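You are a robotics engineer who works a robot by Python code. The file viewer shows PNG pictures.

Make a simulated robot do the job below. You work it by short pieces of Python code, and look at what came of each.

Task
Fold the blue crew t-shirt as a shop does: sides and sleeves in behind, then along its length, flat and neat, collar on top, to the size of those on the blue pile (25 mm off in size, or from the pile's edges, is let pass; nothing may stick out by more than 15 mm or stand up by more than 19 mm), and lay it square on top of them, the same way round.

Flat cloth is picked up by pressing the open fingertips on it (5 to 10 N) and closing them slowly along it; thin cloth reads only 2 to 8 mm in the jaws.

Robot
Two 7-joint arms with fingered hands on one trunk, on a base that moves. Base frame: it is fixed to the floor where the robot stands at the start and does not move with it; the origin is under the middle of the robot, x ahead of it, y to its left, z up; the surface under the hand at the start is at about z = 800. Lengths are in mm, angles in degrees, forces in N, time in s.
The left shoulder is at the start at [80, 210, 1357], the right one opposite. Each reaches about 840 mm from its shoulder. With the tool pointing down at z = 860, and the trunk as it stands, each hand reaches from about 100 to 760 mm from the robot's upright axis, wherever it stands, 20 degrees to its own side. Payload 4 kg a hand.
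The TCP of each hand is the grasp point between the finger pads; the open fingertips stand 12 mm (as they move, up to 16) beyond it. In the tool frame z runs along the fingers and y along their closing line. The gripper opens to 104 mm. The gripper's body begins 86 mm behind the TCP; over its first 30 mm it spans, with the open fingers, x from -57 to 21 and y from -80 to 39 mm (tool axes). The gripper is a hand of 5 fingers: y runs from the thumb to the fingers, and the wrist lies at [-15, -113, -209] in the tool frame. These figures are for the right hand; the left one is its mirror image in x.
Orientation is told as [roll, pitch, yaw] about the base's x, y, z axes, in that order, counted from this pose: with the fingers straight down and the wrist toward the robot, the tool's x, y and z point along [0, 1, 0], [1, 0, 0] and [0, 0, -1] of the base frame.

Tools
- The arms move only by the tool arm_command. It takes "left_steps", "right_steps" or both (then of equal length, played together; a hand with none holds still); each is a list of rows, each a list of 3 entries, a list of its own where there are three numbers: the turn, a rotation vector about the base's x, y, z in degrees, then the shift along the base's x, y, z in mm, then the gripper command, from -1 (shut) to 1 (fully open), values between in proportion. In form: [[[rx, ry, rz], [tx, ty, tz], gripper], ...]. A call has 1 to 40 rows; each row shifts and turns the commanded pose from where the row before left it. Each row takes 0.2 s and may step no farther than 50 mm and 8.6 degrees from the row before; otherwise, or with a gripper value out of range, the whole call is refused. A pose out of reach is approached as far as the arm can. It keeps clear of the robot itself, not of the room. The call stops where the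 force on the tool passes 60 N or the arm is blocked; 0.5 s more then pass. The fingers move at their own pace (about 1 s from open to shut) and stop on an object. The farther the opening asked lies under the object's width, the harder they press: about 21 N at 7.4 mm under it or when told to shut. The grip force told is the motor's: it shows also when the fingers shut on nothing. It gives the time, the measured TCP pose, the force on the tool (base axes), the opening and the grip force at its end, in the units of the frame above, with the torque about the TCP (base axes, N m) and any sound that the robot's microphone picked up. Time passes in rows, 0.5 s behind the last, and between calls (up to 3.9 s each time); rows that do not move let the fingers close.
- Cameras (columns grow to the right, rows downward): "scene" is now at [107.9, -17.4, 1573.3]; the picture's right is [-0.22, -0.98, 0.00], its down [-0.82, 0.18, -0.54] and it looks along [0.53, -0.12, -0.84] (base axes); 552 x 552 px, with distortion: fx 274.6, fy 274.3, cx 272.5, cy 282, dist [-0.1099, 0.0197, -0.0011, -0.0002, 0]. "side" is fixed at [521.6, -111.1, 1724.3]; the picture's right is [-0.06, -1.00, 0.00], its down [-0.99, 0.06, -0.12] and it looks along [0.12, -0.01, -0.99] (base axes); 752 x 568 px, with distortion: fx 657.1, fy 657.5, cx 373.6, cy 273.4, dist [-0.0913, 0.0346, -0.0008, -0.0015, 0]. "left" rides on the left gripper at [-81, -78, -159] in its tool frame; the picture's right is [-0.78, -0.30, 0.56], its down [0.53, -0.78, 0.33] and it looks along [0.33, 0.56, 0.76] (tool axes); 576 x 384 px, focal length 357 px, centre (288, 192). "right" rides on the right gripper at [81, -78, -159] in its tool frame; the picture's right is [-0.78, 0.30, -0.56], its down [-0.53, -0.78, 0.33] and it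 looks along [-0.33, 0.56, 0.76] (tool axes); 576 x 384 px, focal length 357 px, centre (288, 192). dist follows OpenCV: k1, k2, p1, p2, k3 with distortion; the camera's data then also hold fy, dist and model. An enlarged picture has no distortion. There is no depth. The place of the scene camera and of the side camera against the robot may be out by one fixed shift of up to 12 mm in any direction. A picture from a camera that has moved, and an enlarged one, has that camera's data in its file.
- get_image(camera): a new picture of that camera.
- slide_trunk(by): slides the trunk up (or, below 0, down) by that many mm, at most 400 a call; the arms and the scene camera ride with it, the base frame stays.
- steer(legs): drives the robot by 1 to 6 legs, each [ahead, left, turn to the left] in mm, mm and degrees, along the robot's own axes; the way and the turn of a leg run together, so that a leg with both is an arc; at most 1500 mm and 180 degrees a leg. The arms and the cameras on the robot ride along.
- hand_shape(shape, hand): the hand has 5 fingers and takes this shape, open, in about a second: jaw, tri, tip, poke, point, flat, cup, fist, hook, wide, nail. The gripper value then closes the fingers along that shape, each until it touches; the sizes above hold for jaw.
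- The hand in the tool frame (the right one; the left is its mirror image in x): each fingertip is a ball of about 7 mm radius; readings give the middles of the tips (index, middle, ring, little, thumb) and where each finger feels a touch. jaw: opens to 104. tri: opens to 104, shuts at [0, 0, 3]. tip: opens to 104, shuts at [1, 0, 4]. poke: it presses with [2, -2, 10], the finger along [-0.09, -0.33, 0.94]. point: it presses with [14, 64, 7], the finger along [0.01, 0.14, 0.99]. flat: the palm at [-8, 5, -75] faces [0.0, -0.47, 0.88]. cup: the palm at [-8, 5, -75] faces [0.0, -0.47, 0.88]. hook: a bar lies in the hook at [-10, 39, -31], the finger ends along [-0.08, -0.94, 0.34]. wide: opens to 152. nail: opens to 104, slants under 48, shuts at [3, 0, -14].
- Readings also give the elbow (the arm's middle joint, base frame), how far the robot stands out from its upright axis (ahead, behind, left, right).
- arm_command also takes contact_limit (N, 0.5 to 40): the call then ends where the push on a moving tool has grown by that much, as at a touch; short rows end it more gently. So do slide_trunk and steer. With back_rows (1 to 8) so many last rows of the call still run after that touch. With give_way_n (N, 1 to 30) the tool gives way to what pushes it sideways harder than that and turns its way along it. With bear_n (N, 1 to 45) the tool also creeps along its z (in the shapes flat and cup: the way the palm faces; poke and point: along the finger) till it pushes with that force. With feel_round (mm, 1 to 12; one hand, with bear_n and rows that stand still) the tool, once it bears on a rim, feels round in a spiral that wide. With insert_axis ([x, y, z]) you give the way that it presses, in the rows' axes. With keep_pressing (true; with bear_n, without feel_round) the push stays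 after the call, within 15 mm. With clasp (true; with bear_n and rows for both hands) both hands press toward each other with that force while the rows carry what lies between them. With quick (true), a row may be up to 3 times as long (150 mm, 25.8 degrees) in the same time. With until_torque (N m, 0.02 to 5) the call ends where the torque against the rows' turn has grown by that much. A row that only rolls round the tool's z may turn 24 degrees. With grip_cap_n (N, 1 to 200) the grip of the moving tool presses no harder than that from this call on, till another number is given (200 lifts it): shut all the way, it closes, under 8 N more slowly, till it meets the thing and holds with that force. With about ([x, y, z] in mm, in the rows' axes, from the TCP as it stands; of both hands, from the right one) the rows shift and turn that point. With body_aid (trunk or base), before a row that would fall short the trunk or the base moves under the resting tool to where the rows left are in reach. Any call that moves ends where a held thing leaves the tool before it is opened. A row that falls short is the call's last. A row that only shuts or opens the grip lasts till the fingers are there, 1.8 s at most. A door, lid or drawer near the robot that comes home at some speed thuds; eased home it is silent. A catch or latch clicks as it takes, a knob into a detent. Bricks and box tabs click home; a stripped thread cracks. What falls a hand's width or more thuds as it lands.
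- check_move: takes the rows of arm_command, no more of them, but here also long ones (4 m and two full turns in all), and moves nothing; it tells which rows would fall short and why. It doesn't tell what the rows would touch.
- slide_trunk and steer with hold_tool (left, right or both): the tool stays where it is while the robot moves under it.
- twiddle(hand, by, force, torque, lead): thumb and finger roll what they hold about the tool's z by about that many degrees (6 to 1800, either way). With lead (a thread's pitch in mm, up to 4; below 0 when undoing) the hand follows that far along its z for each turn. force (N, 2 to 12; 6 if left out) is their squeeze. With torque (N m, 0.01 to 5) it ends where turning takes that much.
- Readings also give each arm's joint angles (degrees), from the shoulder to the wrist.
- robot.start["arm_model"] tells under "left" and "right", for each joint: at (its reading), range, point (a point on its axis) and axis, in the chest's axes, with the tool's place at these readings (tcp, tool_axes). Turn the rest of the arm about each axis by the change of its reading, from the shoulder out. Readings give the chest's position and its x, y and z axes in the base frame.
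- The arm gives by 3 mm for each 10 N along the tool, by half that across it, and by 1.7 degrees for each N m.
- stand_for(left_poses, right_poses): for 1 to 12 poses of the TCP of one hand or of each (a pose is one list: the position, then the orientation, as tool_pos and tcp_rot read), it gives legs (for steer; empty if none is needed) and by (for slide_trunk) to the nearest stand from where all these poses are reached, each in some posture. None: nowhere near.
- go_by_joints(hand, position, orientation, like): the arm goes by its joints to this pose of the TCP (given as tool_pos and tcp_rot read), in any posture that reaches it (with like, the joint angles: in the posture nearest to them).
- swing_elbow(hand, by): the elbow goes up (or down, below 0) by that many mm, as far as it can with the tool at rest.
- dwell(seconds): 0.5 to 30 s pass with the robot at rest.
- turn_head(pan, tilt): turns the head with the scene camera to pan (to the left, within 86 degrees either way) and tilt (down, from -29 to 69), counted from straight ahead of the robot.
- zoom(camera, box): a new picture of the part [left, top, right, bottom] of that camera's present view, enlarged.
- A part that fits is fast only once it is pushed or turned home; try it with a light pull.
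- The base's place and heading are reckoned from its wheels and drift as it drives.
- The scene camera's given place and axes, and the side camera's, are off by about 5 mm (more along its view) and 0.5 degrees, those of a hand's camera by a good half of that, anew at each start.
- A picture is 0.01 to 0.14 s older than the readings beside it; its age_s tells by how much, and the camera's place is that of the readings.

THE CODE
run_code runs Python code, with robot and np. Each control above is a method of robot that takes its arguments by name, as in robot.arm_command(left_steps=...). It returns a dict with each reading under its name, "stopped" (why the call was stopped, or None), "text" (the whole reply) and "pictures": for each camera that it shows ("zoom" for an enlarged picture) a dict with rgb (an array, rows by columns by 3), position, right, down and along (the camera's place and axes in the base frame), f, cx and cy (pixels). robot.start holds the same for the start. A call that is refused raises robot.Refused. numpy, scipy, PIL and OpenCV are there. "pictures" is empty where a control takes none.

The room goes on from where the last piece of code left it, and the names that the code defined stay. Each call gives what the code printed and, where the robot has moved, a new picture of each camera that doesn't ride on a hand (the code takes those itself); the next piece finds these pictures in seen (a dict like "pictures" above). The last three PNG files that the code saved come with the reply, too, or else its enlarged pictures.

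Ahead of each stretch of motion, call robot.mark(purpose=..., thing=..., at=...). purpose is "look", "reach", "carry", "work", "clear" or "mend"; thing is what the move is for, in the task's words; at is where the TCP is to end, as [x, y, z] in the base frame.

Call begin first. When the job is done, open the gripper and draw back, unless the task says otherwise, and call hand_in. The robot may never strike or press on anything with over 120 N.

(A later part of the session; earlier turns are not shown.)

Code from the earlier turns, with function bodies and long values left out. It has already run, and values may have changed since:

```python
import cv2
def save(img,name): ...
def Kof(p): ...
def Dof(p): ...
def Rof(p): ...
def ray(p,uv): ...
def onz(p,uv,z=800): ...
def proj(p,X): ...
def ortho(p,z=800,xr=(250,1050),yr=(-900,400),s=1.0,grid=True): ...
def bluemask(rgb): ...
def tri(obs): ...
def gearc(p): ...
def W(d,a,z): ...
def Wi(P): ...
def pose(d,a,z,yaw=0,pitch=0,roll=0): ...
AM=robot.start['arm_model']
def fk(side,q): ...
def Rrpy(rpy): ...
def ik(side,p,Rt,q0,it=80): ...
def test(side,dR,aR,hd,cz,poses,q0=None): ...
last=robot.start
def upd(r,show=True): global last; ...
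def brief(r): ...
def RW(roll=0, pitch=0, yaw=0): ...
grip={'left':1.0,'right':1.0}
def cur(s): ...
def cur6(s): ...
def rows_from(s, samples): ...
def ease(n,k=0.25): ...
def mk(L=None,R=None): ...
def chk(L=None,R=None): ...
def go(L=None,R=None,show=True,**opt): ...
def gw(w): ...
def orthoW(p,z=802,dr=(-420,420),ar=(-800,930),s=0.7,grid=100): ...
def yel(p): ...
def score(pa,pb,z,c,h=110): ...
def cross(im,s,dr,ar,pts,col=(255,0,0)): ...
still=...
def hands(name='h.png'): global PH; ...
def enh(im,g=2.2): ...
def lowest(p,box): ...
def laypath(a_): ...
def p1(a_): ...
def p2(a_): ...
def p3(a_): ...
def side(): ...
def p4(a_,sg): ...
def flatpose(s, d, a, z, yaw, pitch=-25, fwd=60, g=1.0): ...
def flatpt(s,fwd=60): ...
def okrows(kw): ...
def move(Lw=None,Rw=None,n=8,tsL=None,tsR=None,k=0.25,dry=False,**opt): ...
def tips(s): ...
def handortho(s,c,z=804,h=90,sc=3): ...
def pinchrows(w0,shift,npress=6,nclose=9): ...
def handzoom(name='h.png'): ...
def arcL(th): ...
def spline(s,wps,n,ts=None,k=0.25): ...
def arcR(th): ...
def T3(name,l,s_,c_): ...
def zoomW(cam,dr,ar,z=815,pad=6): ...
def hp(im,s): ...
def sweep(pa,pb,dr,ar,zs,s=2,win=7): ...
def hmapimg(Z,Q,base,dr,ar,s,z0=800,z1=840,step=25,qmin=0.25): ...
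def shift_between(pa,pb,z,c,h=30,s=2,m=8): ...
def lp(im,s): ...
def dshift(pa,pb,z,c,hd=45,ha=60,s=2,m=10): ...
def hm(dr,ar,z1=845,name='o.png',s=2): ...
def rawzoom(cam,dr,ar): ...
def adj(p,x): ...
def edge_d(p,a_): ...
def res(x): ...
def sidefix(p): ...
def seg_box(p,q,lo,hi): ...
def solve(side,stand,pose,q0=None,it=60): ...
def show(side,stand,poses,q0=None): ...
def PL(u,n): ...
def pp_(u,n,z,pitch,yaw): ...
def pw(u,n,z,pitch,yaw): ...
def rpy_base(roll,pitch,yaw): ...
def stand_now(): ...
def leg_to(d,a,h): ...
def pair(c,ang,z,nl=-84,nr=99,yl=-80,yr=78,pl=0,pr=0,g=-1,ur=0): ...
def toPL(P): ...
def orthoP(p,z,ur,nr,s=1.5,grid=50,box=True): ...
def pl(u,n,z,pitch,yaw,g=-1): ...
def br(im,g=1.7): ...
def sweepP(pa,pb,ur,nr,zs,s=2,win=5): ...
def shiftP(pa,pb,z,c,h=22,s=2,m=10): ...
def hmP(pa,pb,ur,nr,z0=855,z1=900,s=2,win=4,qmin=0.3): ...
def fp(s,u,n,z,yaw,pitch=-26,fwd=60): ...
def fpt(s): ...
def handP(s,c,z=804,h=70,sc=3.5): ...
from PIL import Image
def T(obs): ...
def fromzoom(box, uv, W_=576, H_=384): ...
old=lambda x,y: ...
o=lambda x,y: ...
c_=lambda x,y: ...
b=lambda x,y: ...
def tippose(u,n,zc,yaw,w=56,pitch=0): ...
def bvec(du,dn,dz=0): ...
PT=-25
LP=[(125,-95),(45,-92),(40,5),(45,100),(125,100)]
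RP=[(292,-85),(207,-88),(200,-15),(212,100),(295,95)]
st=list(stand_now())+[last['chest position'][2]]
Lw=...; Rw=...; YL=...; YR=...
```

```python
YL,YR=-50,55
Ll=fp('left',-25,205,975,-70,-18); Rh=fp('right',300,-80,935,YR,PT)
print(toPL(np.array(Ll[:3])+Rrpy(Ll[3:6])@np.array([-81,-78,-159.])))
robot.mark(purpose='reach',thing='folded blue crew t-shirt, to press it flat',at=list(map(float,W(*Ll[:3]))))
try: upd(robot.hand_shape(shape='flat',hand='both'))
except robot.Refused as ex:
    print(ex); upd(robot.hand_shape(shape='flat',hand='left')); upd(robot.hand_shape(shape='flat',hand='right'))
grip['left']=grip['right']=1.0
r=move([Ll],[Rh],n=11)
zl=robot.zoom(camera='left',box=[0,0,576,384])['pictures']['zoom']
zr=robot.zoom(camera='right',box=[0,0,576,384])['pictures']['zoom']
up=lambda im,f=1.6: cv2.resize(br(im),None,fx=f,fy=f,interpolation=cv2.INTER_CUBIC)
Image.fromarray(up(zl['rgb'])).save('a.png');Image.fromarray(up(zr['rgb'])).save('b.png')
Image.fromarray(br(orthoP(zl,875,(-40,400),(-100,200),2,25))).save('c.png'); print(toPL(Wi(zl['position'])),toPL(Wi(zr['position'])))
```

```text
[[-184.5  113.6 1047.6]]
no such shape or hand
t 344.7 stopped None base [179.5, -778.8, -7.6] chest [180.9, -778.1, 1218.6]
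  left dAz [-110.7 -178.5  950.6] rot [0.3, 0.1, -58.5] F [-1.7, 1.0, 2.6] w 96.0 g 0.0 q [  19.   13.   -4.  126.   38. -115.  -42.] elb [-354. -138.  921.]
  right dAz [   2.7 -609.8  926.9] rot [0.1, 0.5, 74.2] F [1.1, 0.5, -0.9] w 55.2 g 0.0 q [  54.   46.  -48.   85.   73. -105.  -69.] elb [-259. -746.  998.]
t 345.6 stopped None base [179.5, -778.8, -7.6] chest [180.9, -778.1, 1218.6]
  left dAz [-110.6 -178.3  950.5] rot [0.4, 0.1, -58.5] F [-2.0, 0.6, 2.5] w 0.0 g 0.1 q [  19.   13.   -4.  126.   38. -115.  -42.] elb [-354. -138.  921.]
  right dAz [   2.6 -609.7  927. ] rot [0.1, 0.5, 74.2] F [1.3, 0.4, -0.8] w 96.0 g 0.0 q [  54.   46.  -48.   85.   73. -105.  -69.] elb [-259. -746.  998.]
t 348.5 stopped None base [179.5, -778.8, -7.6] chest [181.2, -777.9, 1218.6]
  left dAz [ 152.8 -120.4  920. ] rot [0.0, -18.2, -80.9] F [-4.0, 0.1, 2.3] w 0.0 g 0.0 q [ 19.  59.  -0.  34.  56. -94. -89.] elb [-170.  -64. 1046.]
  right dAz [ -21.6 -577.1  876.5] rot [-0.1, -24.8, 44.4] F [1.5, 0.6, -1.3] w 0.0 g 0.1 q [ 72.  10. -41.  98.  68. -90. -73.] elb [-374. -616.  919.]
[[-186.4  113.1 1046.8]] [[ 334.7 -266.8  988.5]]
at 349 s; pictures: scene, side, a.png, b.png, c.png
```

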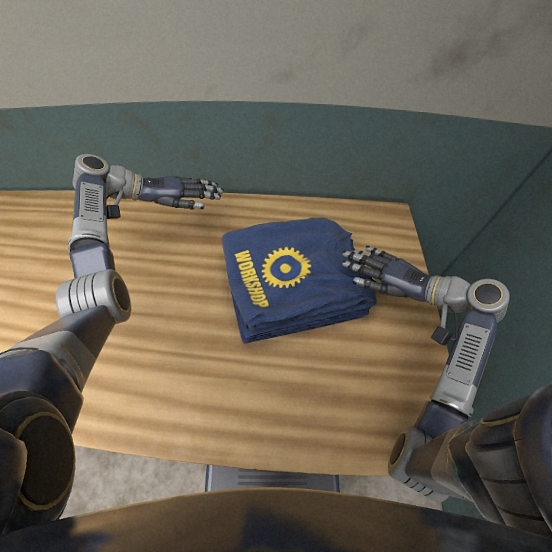

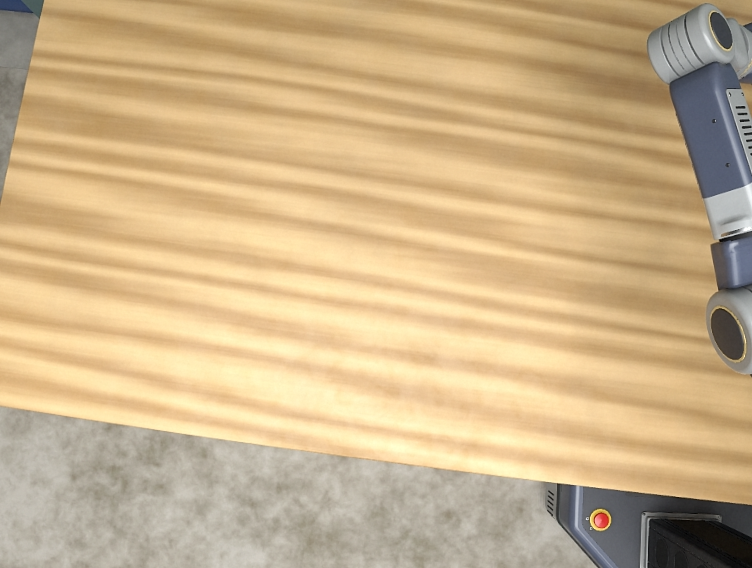

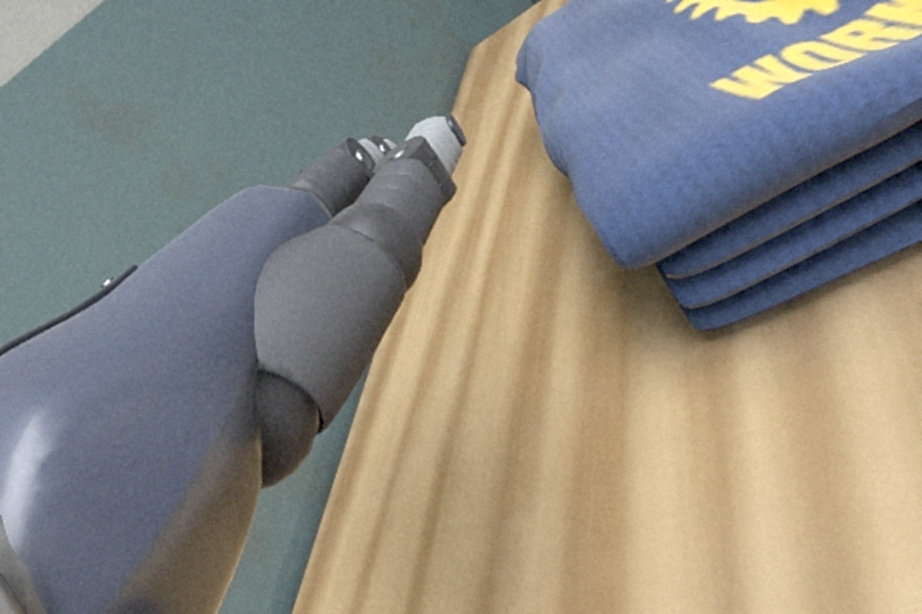

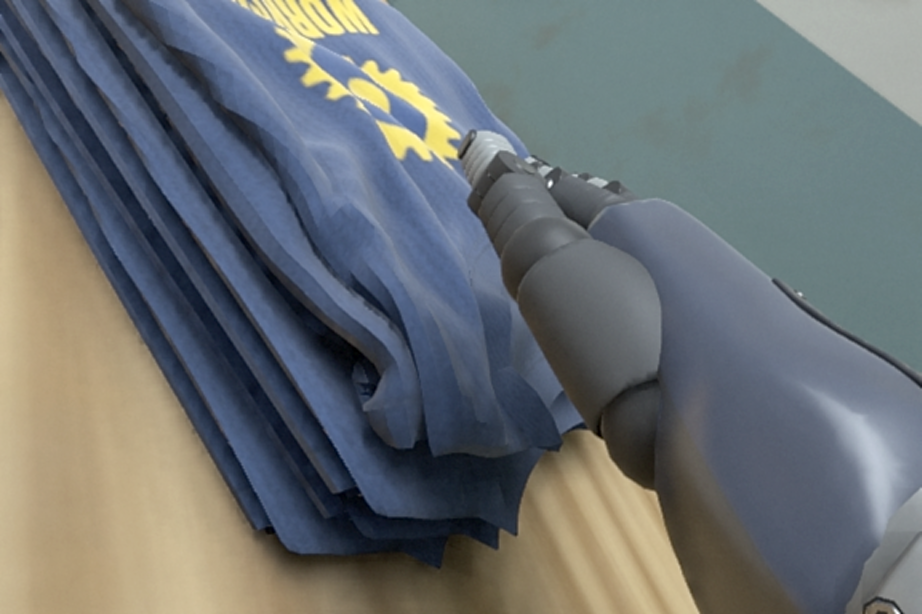

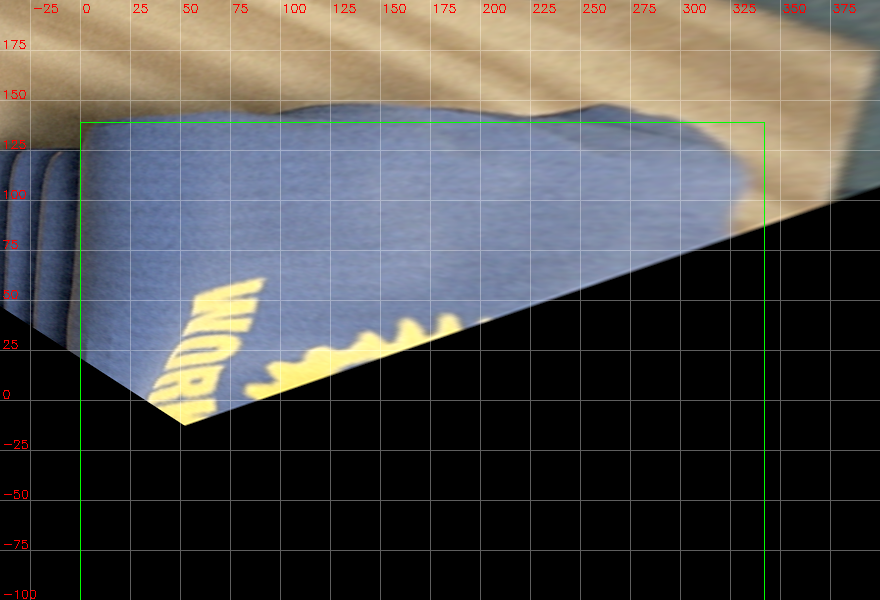

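```python
zc=robot.zoom(camera='left',box=[300,0,576,220])['pictures']['zoom']
za=robot.zoom(camera='scene',box=[215,220,295,300])['pictures']['zoom']
Image.fromarray(up(zc['rgb'],1.8)).save('a.png');Image.fromarray(up(za['rgb'],1.6)).save('b.png')
tp=np.array(tips('left')); X=np.array([W(*t) for t in tp]); im=br(zl['rgb']).copy()
for x,xx in zip(proj(zl,X),X): cv2.circle(im,(int(x[0]),int(x[1])),int(7/np.linalg.norm(xx-np.array(zl['position']))*zl['f']),(255,0,0),1)
Image.fromarray(cv2.resize(im,None,fx=1.5,fy=1.5)).save('c.png')
```

```text
at 349 s; pictures: a.png, b.png, c.png
```

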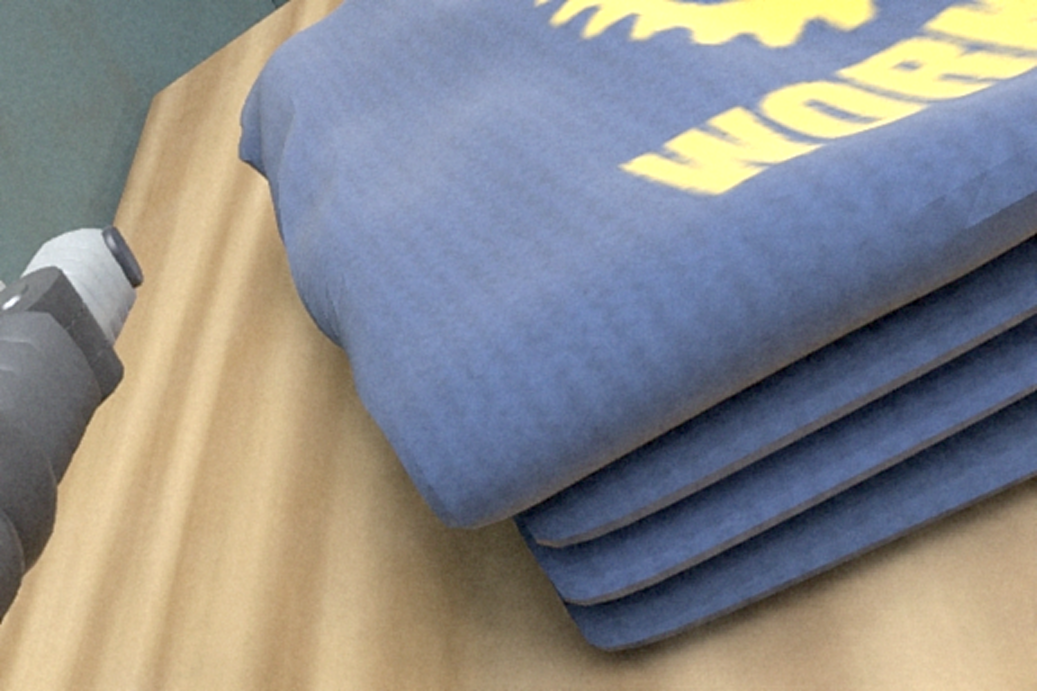

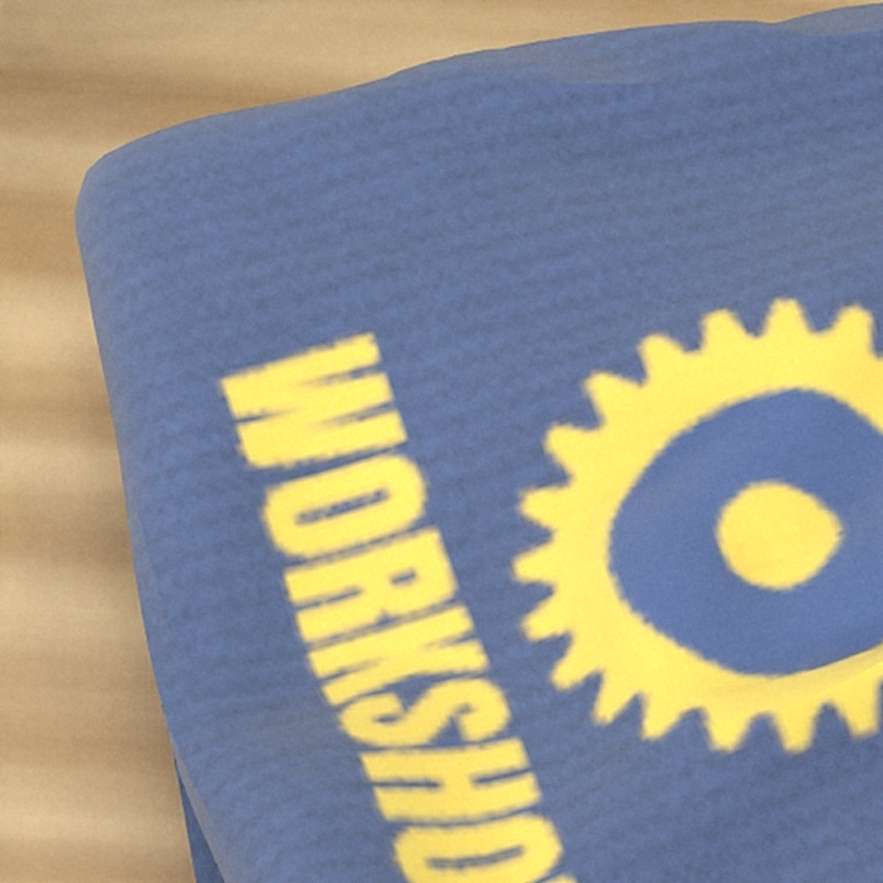

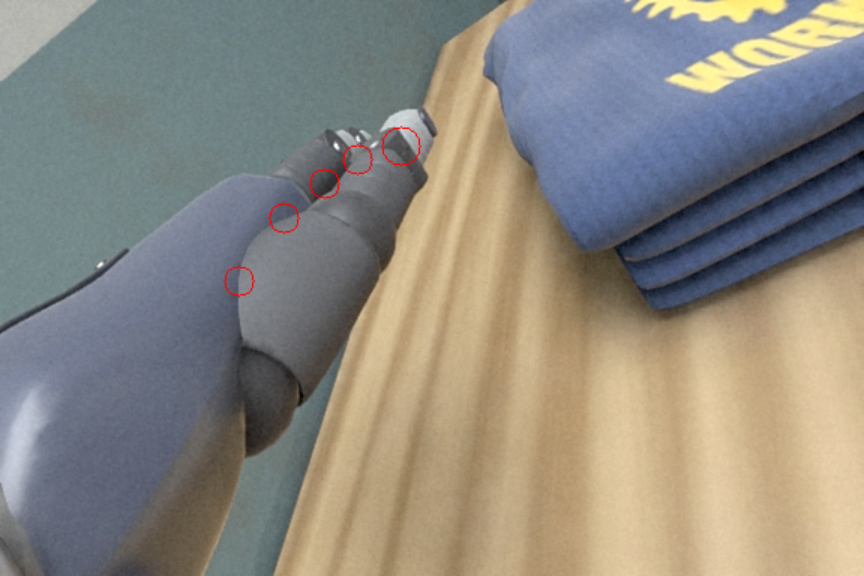

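```python
c_=lambda x,y:(x/1.8,y/1.8); a_=lambda x,y:(x/1.6,y/1.6)
print('W top',T([(zc,c_(620,166)),(za,a_(374,333))]))
print('W bottom',T([(zc,c_(718,194)),(za,a_(219,380))]))
print('O hole',T([(zc,c_(835,111)),(za,a_(345,506))]))
def OZ(p,uv,z): return np.round(toPL(Wi(onz(p,uv,z)))[0],1)
for nm,uv,z in [('bottom corner',(605,650),803),('bottom side',(588,640),805),('mid corner',(570,603),822),('top corner',(540,545),841),('top side',(514,519),848),('our corner',(452,527),868),('our edge',(400,455),880),('our edge',(355,385),885),('bulge',(330,338),872),('bulge',(297,285),878),('hem',(240,155),872)]:
    print(nm,OZ(zc,c_(*uv),z))
print('fold line bottom',OZ(zc,c_(1030,478),803),'top shirt',OZ(zc,c_(1030,315),841),'ours',OZ(zc,c_(1030,237),862))
print([np.round(toPL(np.array(tips(s))),0) for s in ('left','right')])
```

```text
W top (array([ 62.9,  67. , 893.1]), [np.float64(1.9), np.float64(2.1)])
W bottom (array([ 26.2,  60.3, 897. ]), [np.float64(1.1), np.float64(1.0)])
O hole (array([ 47.3,  29.1, 883.1]), [np.float64(1.0), np.float64(0.9)])
bottom corner [ 15.9 127.8 803. ]
bottom side [ 19.9 130.  805. ]
mid corner [ 18.7 128.2 822. ]
top corner [ 22.7 126.1 841. ]
top side [ 28.  127.9 848. ]
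our corner [ 14.9 139.1 868. ]
our edge [ 33.  140.7 880. ]
our edge [ 61.5 142.5 885. ]
bulge [110.  145.7 872. ]
bulge [137.9 147.  878. ]
hem [269.1 147.9 872. ]
fold line bottom [  2.1  32.9 803. ] top shirt [  8.6  22.3 841. ] ours [  6.2  20.2 862. ]
[array([[ 19., 189., 974.],
       [ 30., 212., 971.],
       [ 19., 234., 974.],
       [ -7., 256., 975.],
       [-23., 160., 983.]]), array([[ 261.,  -54.,  936.],
       [ 271.,  -31.,  938.],
       [ 295.,  -28.,  932.],
       [ 327.,  -33.,  941.],
       [ 264., -107.,  943.]])]
at 349 s; pictures: none, as the robot has not moved
```

```python
PT=-26
robot.mark(purpose='work',thing='square the far edge of the blue crew t-shirt on the pile and press it flat',at=list(map(float,W(*fp('right',232,88,878,YR,PT)[:3]))))
r=move(None,[fp('right',255,50,932,YR,PT),fp('right',234,97,915,YR,PT),fp('right',232,98,888,YR,PT)],n=9)
e6=np.diff(np.r_[0,ease(6,0.25)])
def dragrows(du,dn,n0=4): 
    v=np.array(bvec(du,dn)); return still(1.0,n0)+[[[0,0,0],list(map(float,v*k)),1.0] for k in e6]
r=robot.arm_command(right_steps=dragrows(0,-11,5),bear_n=6); upd(r); print(fpt('right'))
def lookfar(name='a.png'):
    global zl
    zl=robot.zoom(camera='left',box=[276,0,576,220])['pictures']['zoom']
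    return br(orthoP(zl,875,(-40,340),(40,180),2.5,25))
o0=br(orthoP(zc,875,(-40,340),(40,180),2.5,25)); o1=lookfar()
Image.fromarray(np.vstack([o0,o1])).save('a.png'); Image.fromarray(up(zl['rgb'])).save('b.png')
zs=robot.zoom(camera='scene',box=[205,175,395,365])['pictures']['zoom']; Image.fromarray(br(orthoP(zs,880,(-40,400),(-180,180),2))).save('c.png')
```

```text
t 350.8 stopped None base [179.5, -778.8, -7.6] chest [181.6, -777.8, 1218.7]
  left dAz [ 152.8 -120.   919.9] rot [0.0, -18.2, -80.9] F [-4.1, 1.3, 1.6] w 0.0 g 0.1 q [ 19.  59.  -0.  34.  56. -94. -88.] elb [-170.  -64. 1045.]
  right dAz [ 127.1 -455.4  828.5] rot [0.1, -26.3, 44.2] F [0.7, 0.7, -0.4] w 0.0 g 0.0 q [ 37.  30. -45.  68.  77. -53. -69.] elb [-271. -664.  950.]
t 353.5 stopped None base [179.5, -778.8, -7.6] chest [181.5, -777.6, 1218.7]
  left dAz [ 152.8 -119.9  919.9] rot [0.0, -18.2, -80.9] F [-3.9, 1.1, 2.6] w 0.0 g 0.0 q [ 19.  59.  -0.  34.  56. -94. -88.] elb [-170.  -64. 1046.]
  right dAz [ 116.7 -459.6  810.2] rot [0.0, -26.5, 44.1] F [2.9, 1.9, 3.4] w 96.0 g 0.0 q [ 39.  27. -45.  67.  77. -53. -73.] elb [-283. -660.  943.]
[232.4  86.7 869.9]
at 354 s; pictures: scene, side, a.png, b.png, c.png
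```

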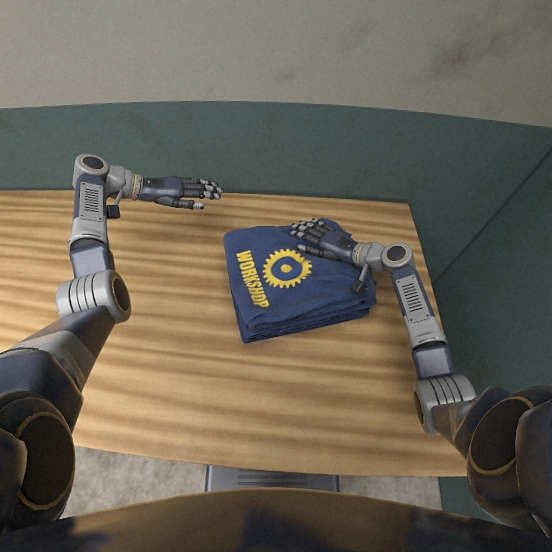

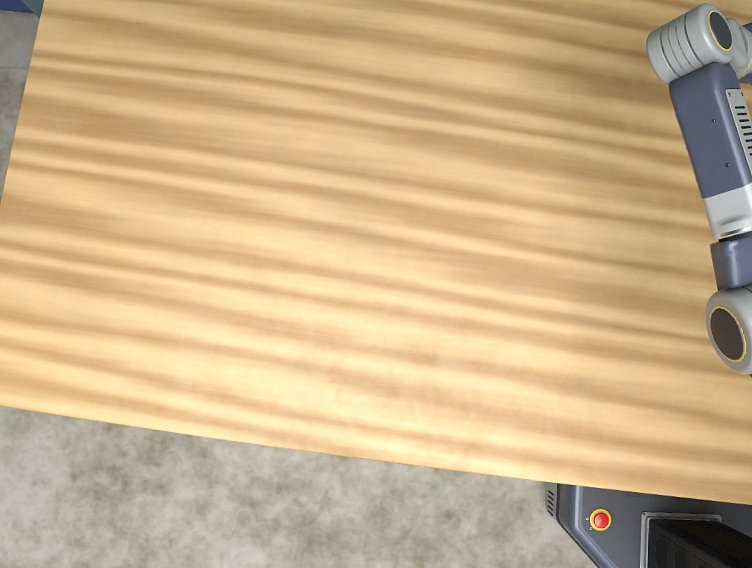

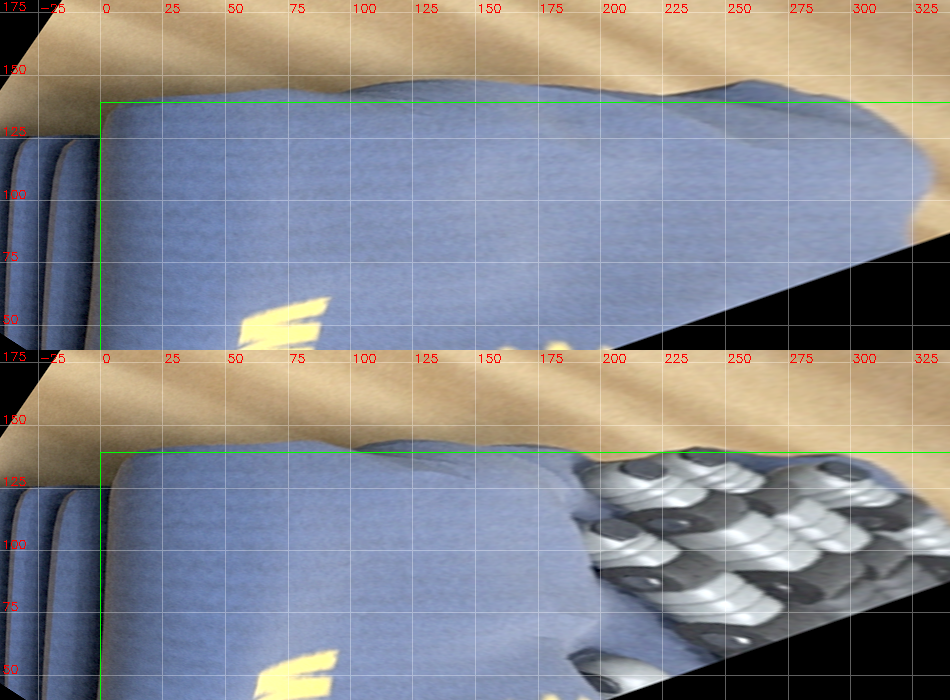

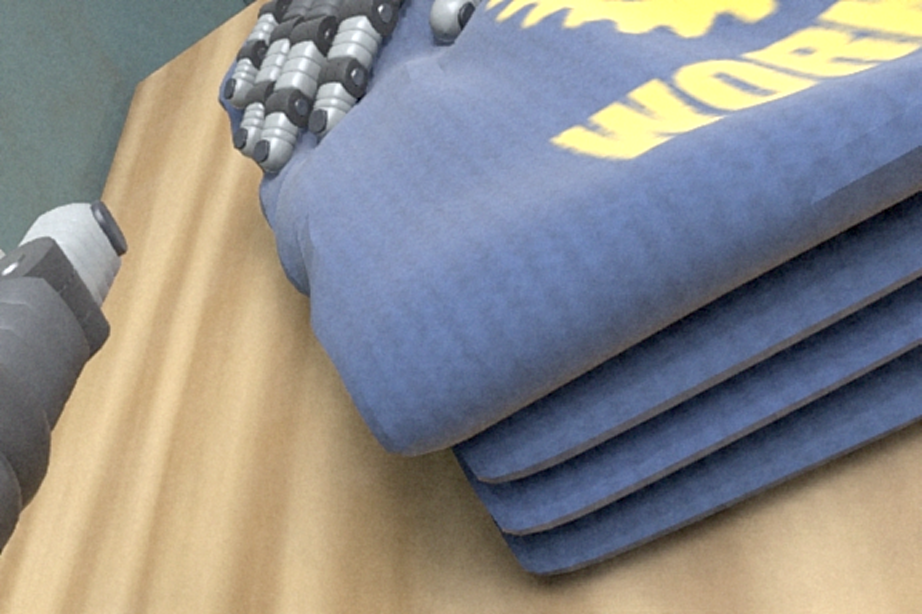

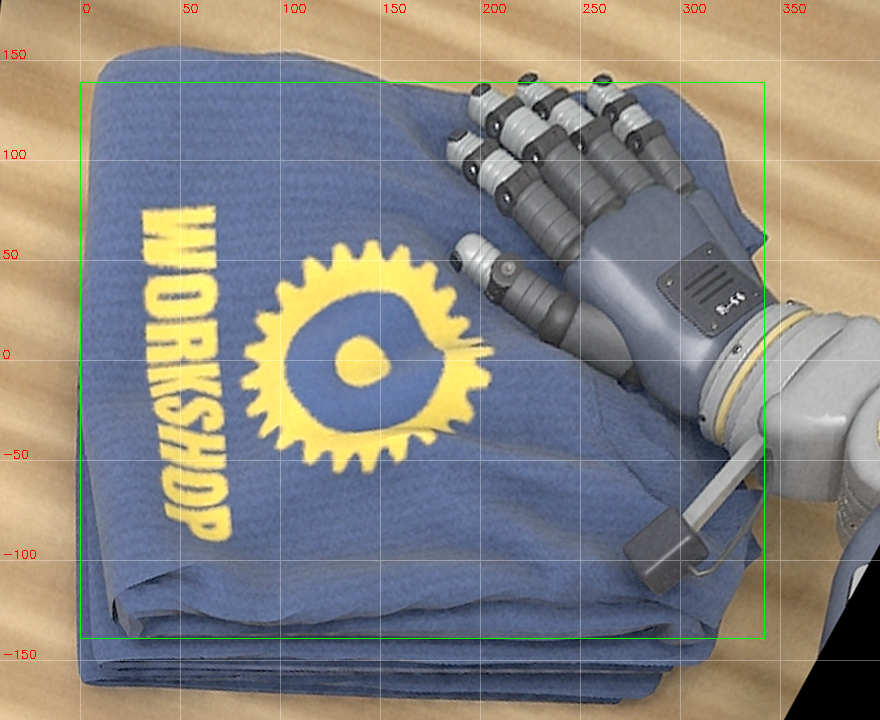

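```python
def hop(s,u,n,yaw,zlow=880,zh=912,pt=PT):
    c=fpt(s); return [fp(s,c[0],c[1],c[2]+16,yaw,pt),fp(s,c[0]*0.75+u*0.25,c[1]*0.75+n*0.25,zh,yaw,pt),fp(s,c[0]*0.25+u*0.75,c[1]*0.25+n*0.75,zh,yaw,pt),fp(s,u,n,zlow+16,yaw,pt),fp(s,u,n,zlow,yaw,pt)]
upd(robot.arm_command(right_steps=still(1.0,8),bear_n=14),False); print(fpt('right'),last['right_force'])
robot.mark(purpose='work',thing='square the far edge of the blue crew t-shirt on the pile and press it flat',at=list(map(float,W(*fp('right',148,90,870,YR,PT)[:3]))))
r=move(None,hop('right',148,97,YR,878),n=8)
r=robot.arm_command(right_steps=dragrows(0,-9,3),bear_n=6); upd(r,False); print(fpt('right'),last['right_force'])
upd(robot.arm_command(right_steps=still(1.0,8),bear_n=14),False); print(fpt('right'),last['right_force'])
o1=lookfar()
robot.mark(purpose='work',thing='square the far edge of the blue crew t-shirt on the pile and press it flat',at=list(map(float,W(*fp('right',62,88,870,YR,PT)[:3]))))
r=move(None,hop('right',62,98,YR,880,zh=918),n=8)
o2=lookfar()
Image.fromarray(np.vstack([o1,o2])).save('a.png'); Image.fromarray(up(zl['rgb'])).save('b.png')
zs=robot.zoom(camera='scene',box=[205,175,395,365])['pictures']['zoom']; Image.fromarray(br(orthoP(zs,880,(-40,400),(-180,180),2))).save('c.png')
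```

```text
[233.2  86.3 867.4] [3.7, 3.3, 14.1]
t 358.5 stopped None base [179.5, -778.8, -7.6] chest [181.1, -777.7, 1218.7]
  left dAz [ 152.6 -120.   920.2] rot [0.0, -18.2, -80.9] F [-2.8, 1.3, 1.8] w 0.0 g 0.1 q [ 19.  59.  -0.  34.  56. -94. -88.] elb [-170.  -64. 1046.]
  right dAz [  98.5 -376.7  811.6] rot [0.4, -25.2, 44.2] F [1.1, -0.3, 4.0] w 0.0 g 0.0 q [ 30.  24. -47.  72.  67. -45. -60.] elb [-284. -639.  938.]
[148.2  89.4 870.2] [5.5, 0.8, 5.8]
[148.8  89.2 867.8] [7.0, 1.8, 13.2]
t 366.2 stopped None base [179.5, -778.8, -7.6] chest [181.3, -777.7, 1218.7]
  left dAz [ 152.7 -120.   920.2] rot [0.0, -18.2, -80.9] F [-4.2, 1.0, 2.6] w 0.0 g 0.0 q [ 19.  59.  -0.  34.  56. -94. -88.] elb [-170.  -64. 1046.]
  right dAz [  71.4 -294.8  812.9] rot [0.2, -24.9, 44.5] F [2.0, 0.3, 1.1] w 0.0 g 0.0 q [ 19.  22. -49.  75.  55. -36. -44.] elb [-281. -619.  935.]
at 366 s; pictures: scene, side, a.png, b.png, c.png
```

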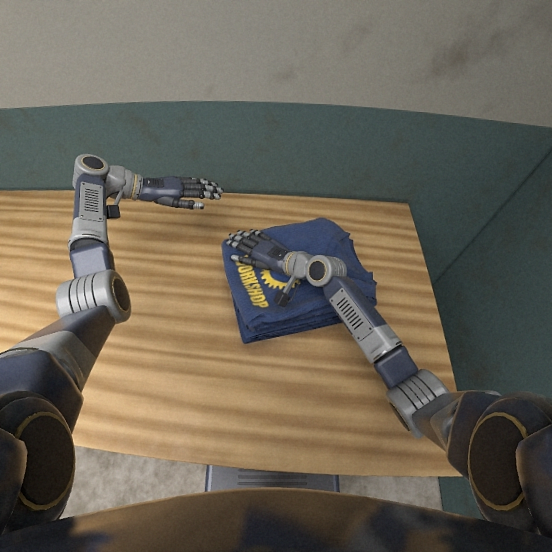

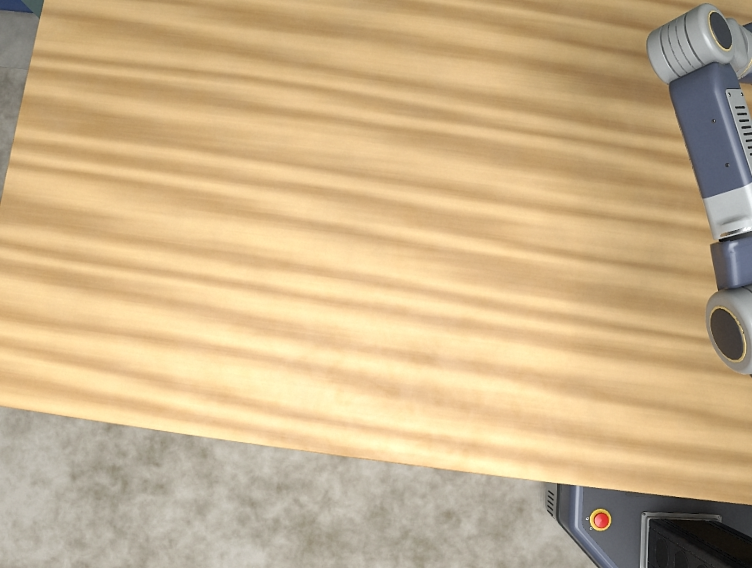

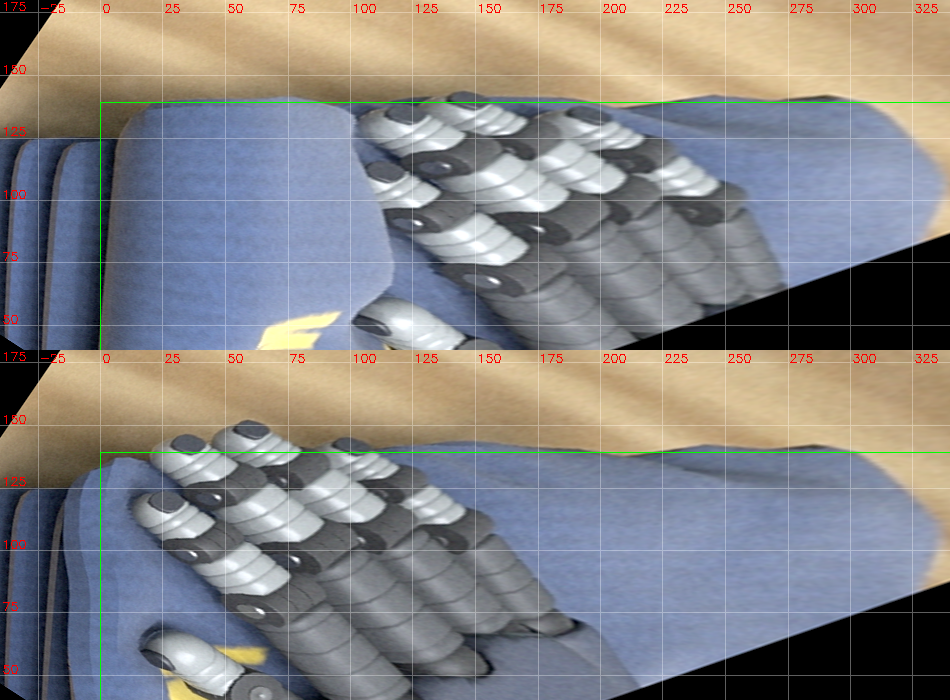

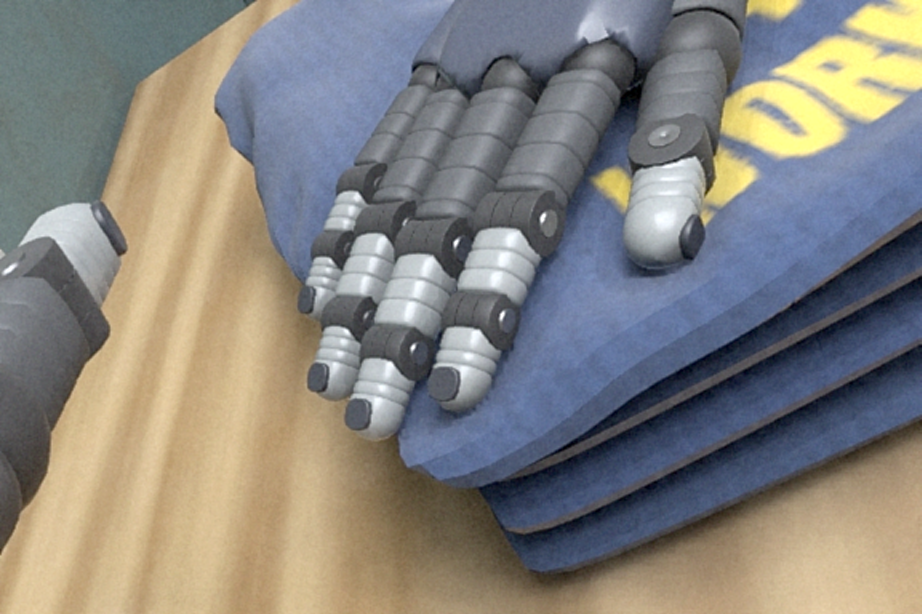

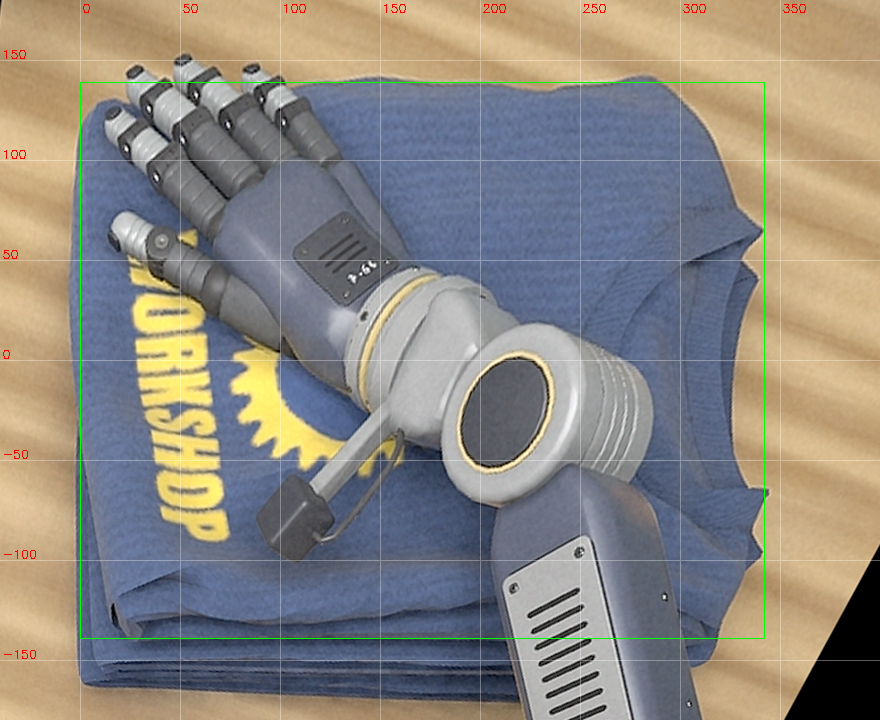

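```python
upd(robot.dwell(seconds=0.5),False) if False else None
print(fpt('right'),cur6('right'),cur6('left'))
r=robot.arm_command(right_steps=dragrows(4,-8,2),bear_n=6); upd(r,False); print(fpt('right'),last['right_force'])
upd(robot.arm_command(right_steps=still(1.0,12),bear_n=15),False); print(fpt('right'),last['right_force'])
o1=lookfar()
c=fpt('right')
tg=fp('right',50,10,915,YR,PT)
robot.mark(purpose='work',thing='press the fold of the blue crew t-shirt flat',at=list(map(float,W(*fp('right',50,10,870,YR,PT)[:3]))))
r=move(None,[fp('right',c[0],c[1],c[2]+20,YR,PT),fp('right',c[0]-3,c[1]-20,920,YR,PT),fp('right',50,12,922,YR,PT)],n=6)
print(fpt('right'))
o2=lookfar()
Image.fromarray(np.vstack([o1,o2])).save('a.png'); Image.fromarray(up(zl['rgb'])).save('b.png')
zs=robot.zoom(camera='scene',box=[205,175,395,365])['pictures']['zoom']; Image.fromarray(br(orthoP(zs,880,(-40,400),(-180,180),2))).save('c.png')
```

```text
[ 60.6  95.9 871.7] [  71.4 -294.8  812.9    0.2  -24.9   55.2] [ 152.7 -120.   920.2   -0.   -18.2  -70.2]
[ 64.5  89.5 868.9] [5.4, 4.0, 5.7]
[ 64.8  88.1 867.6] [4.4, 4.5, 15.1]
t 374.4 stopped None base [179.5, -778.8, -7.6] chest [181.3, -777.5, 1218.7]
  left dAz [ 152.8 -120.4  920.5] rot [0.0, -18.2, -80.9] F [-3.4, 0.8, 2.9] w 0.0 g 0.0 q [ 19.  59.  -0.  34.  56. -94. -88.] elb [-170.  -64. 1046.]
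  right dAz [ -13.  -312.1  852.6] rot [-0.2, -24.3, 44.7] F [0.4, 0.7, -1.5] w 96.0 g 0.1 q [ 28.   4. -48.  99.  40. -50. -42.] elb [-377. -593.  917.]
[ 50.3  10.6 911.1]
at 374 s; pictures: scene, side, a.png, b.png, c.png
```

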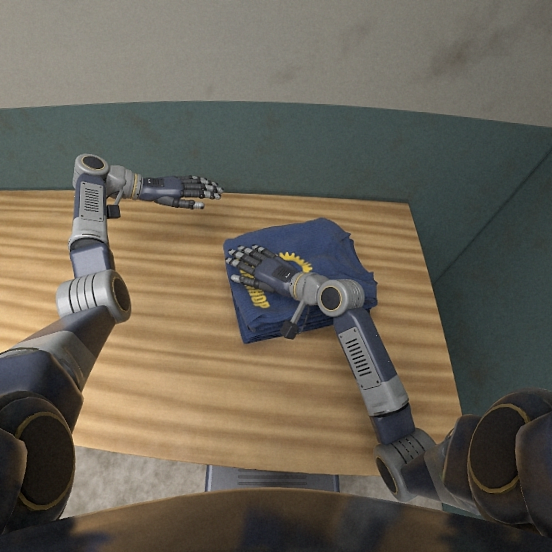

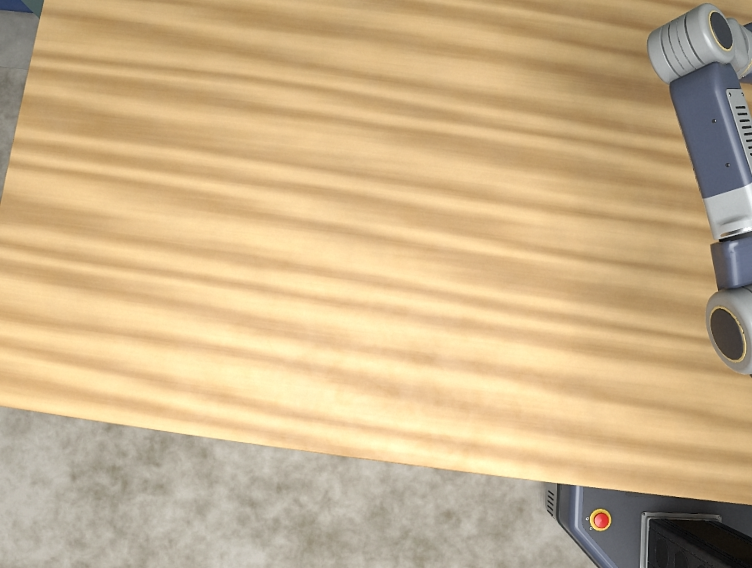

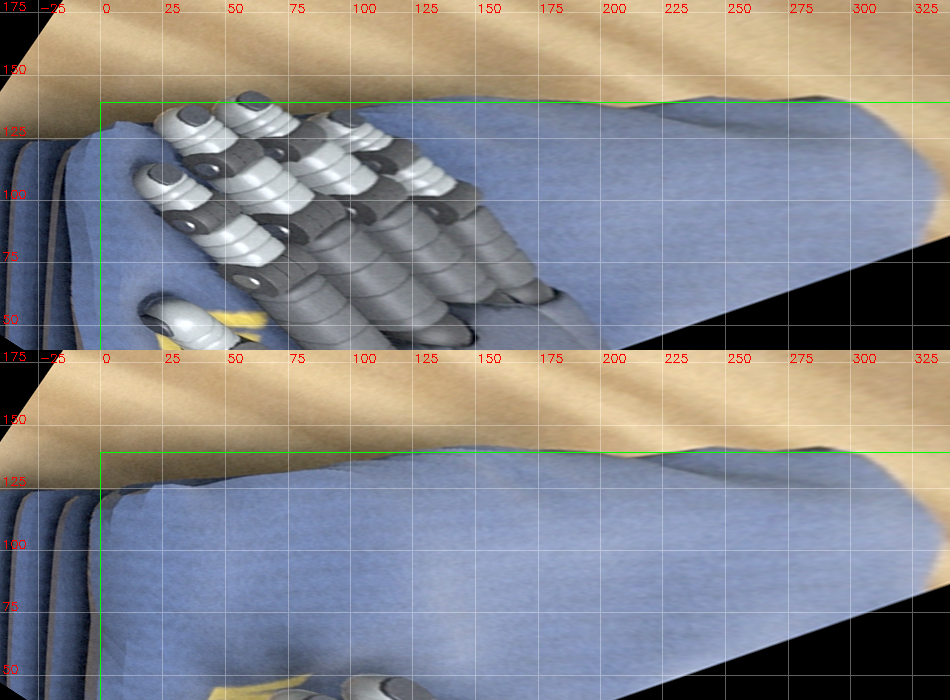

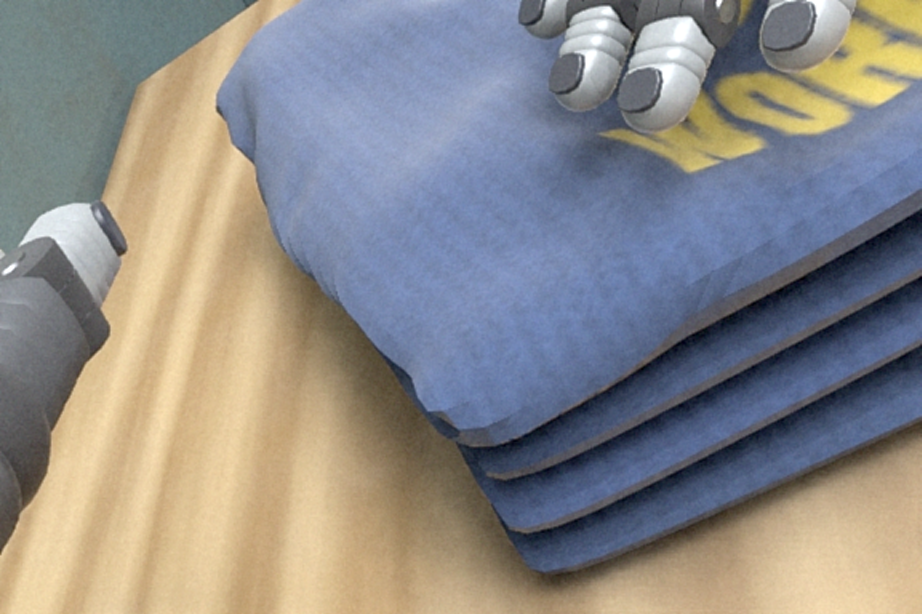

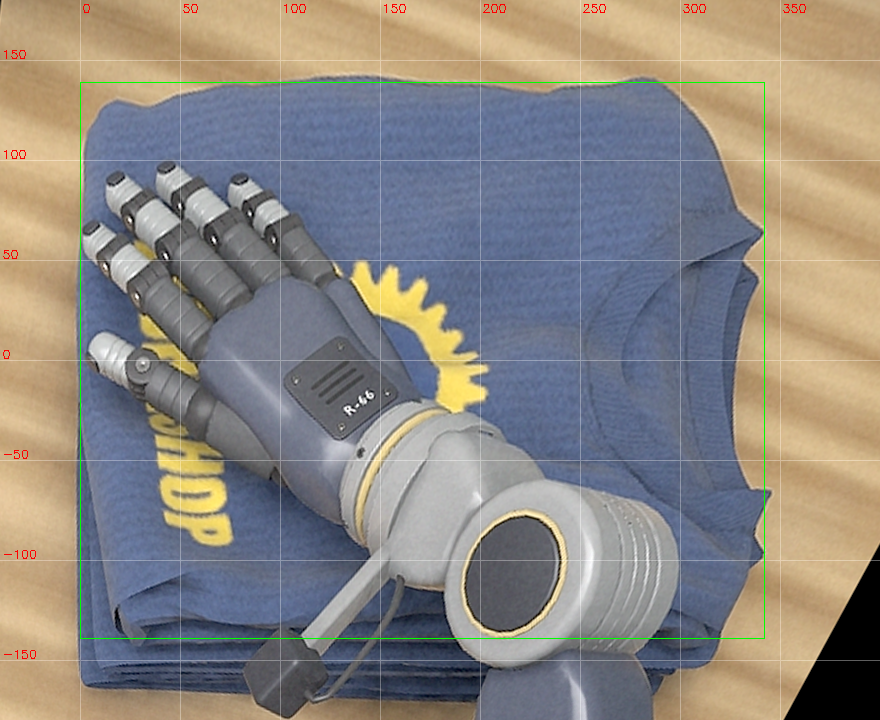

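```python
r=move(None,[fp('right',52,8,876,YR,PT)],n=4)
upd(robot.arm_command(right_steps=dragrows(1,-4,1)+still(1.0,7),bear_n=13),False); print(fpt('right'),last['right_force'])
c=fpt('right')
Rw=[fp('right',c[0],c[1],c[2]+28,YR,PT),fp('right',c[0]+40,c[1]-20,932,YR,PT),fp('right',215,-80,935,YR,PT),fp('right',232,-85,922,YR,PT)]
Lw=[fp('left',-25,190,972,-68,-19),fp('left',-20,120,962,-62,-22),fp('left',30,-70,935,YL,PT),fp('left',48,-88,922,YL,PT)]
robot.mark(purpose='work',thing='smooth the near side of the blue crew t-shirt and press it flat',at=list(map(float,W(*fp('right',232,-92,870,YR,PT)[:3]))))
r=move(Lw,Rw,n=14,tsL=[0,1.2,3,8,10],tsR=[0,1.2,3,8,10])
print(fpt('left'),fpt('right'))
zl=robot.zoom(camera='left',box=[200,0,576,250])['pictures']['zoom']; zr=robot.zoom(camera='right',box=[0,0,420,384])['pictures']['zoom']
Image.fromarray(up(zl['rgb'])).save('a.png'); Image.fromarray(up(zr['rgb'])).save('b.png')
zs=robot.zoom(camera='scene',box=[205,175,395,365])['pictures']['zoom']; Image.fromarray(br(orthoP(zs,880,(-40,400),(-180,180),2))).save('c.png')
```

```text
t 375.7 stopped None base [179.5, -778.8, -7.6] chest [181.3, -777.5, 1218.7]
  left dAz [ 152.7 -120.5  920.4] rot [0.0, -18.2, -80.9] F [-3.6, 1.7, 2.2] w 0.0 g 0.0 q [ 19.  59.  -0.  35.  56. -94. -88.] elb [-170.  -64. 1045.]
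  right dAz [ -13.7 -312.4  816.8] rot [-0.1, -26.0, 44.3] F [1.1, 1.0, -0.6] w 96.0 g 0.2 q [ 29.   0. -47.  93.  46. -45. -53.] elb [-393. -584.  918.]
[ 53.    4.2 868.3] [2.6, 3.7, 11.6]
t 382.3 stopped None base [179.5, -778.8, -7.6] chest [180.4, -777.9, 1218.7]
  left dAz [-108.1 -295.5  862.4] rot [0.1, -25.7, -60.7] F [-3.3, 1.4, 0.5] w 0.0 g 0.0 q [  9. -19.  -4. 117.  54. -66. -67.] elb [-514. -180.  941.]
  right dAz [ -48.3 -513.4  855.9] rot [0.6, -25.2, 44.0] F [2.0, 1.1, -1.5] w 0.0 g 0.2 q [ 47.  -4. -19. 104.  60. -87. -76.] elb [-408. -554.  920.]
[ 49.  -87.6 921.6] [232.2 -85.4 914.8]
at 382 s; pictures: scene, side, a.png, b.png, c.png
```

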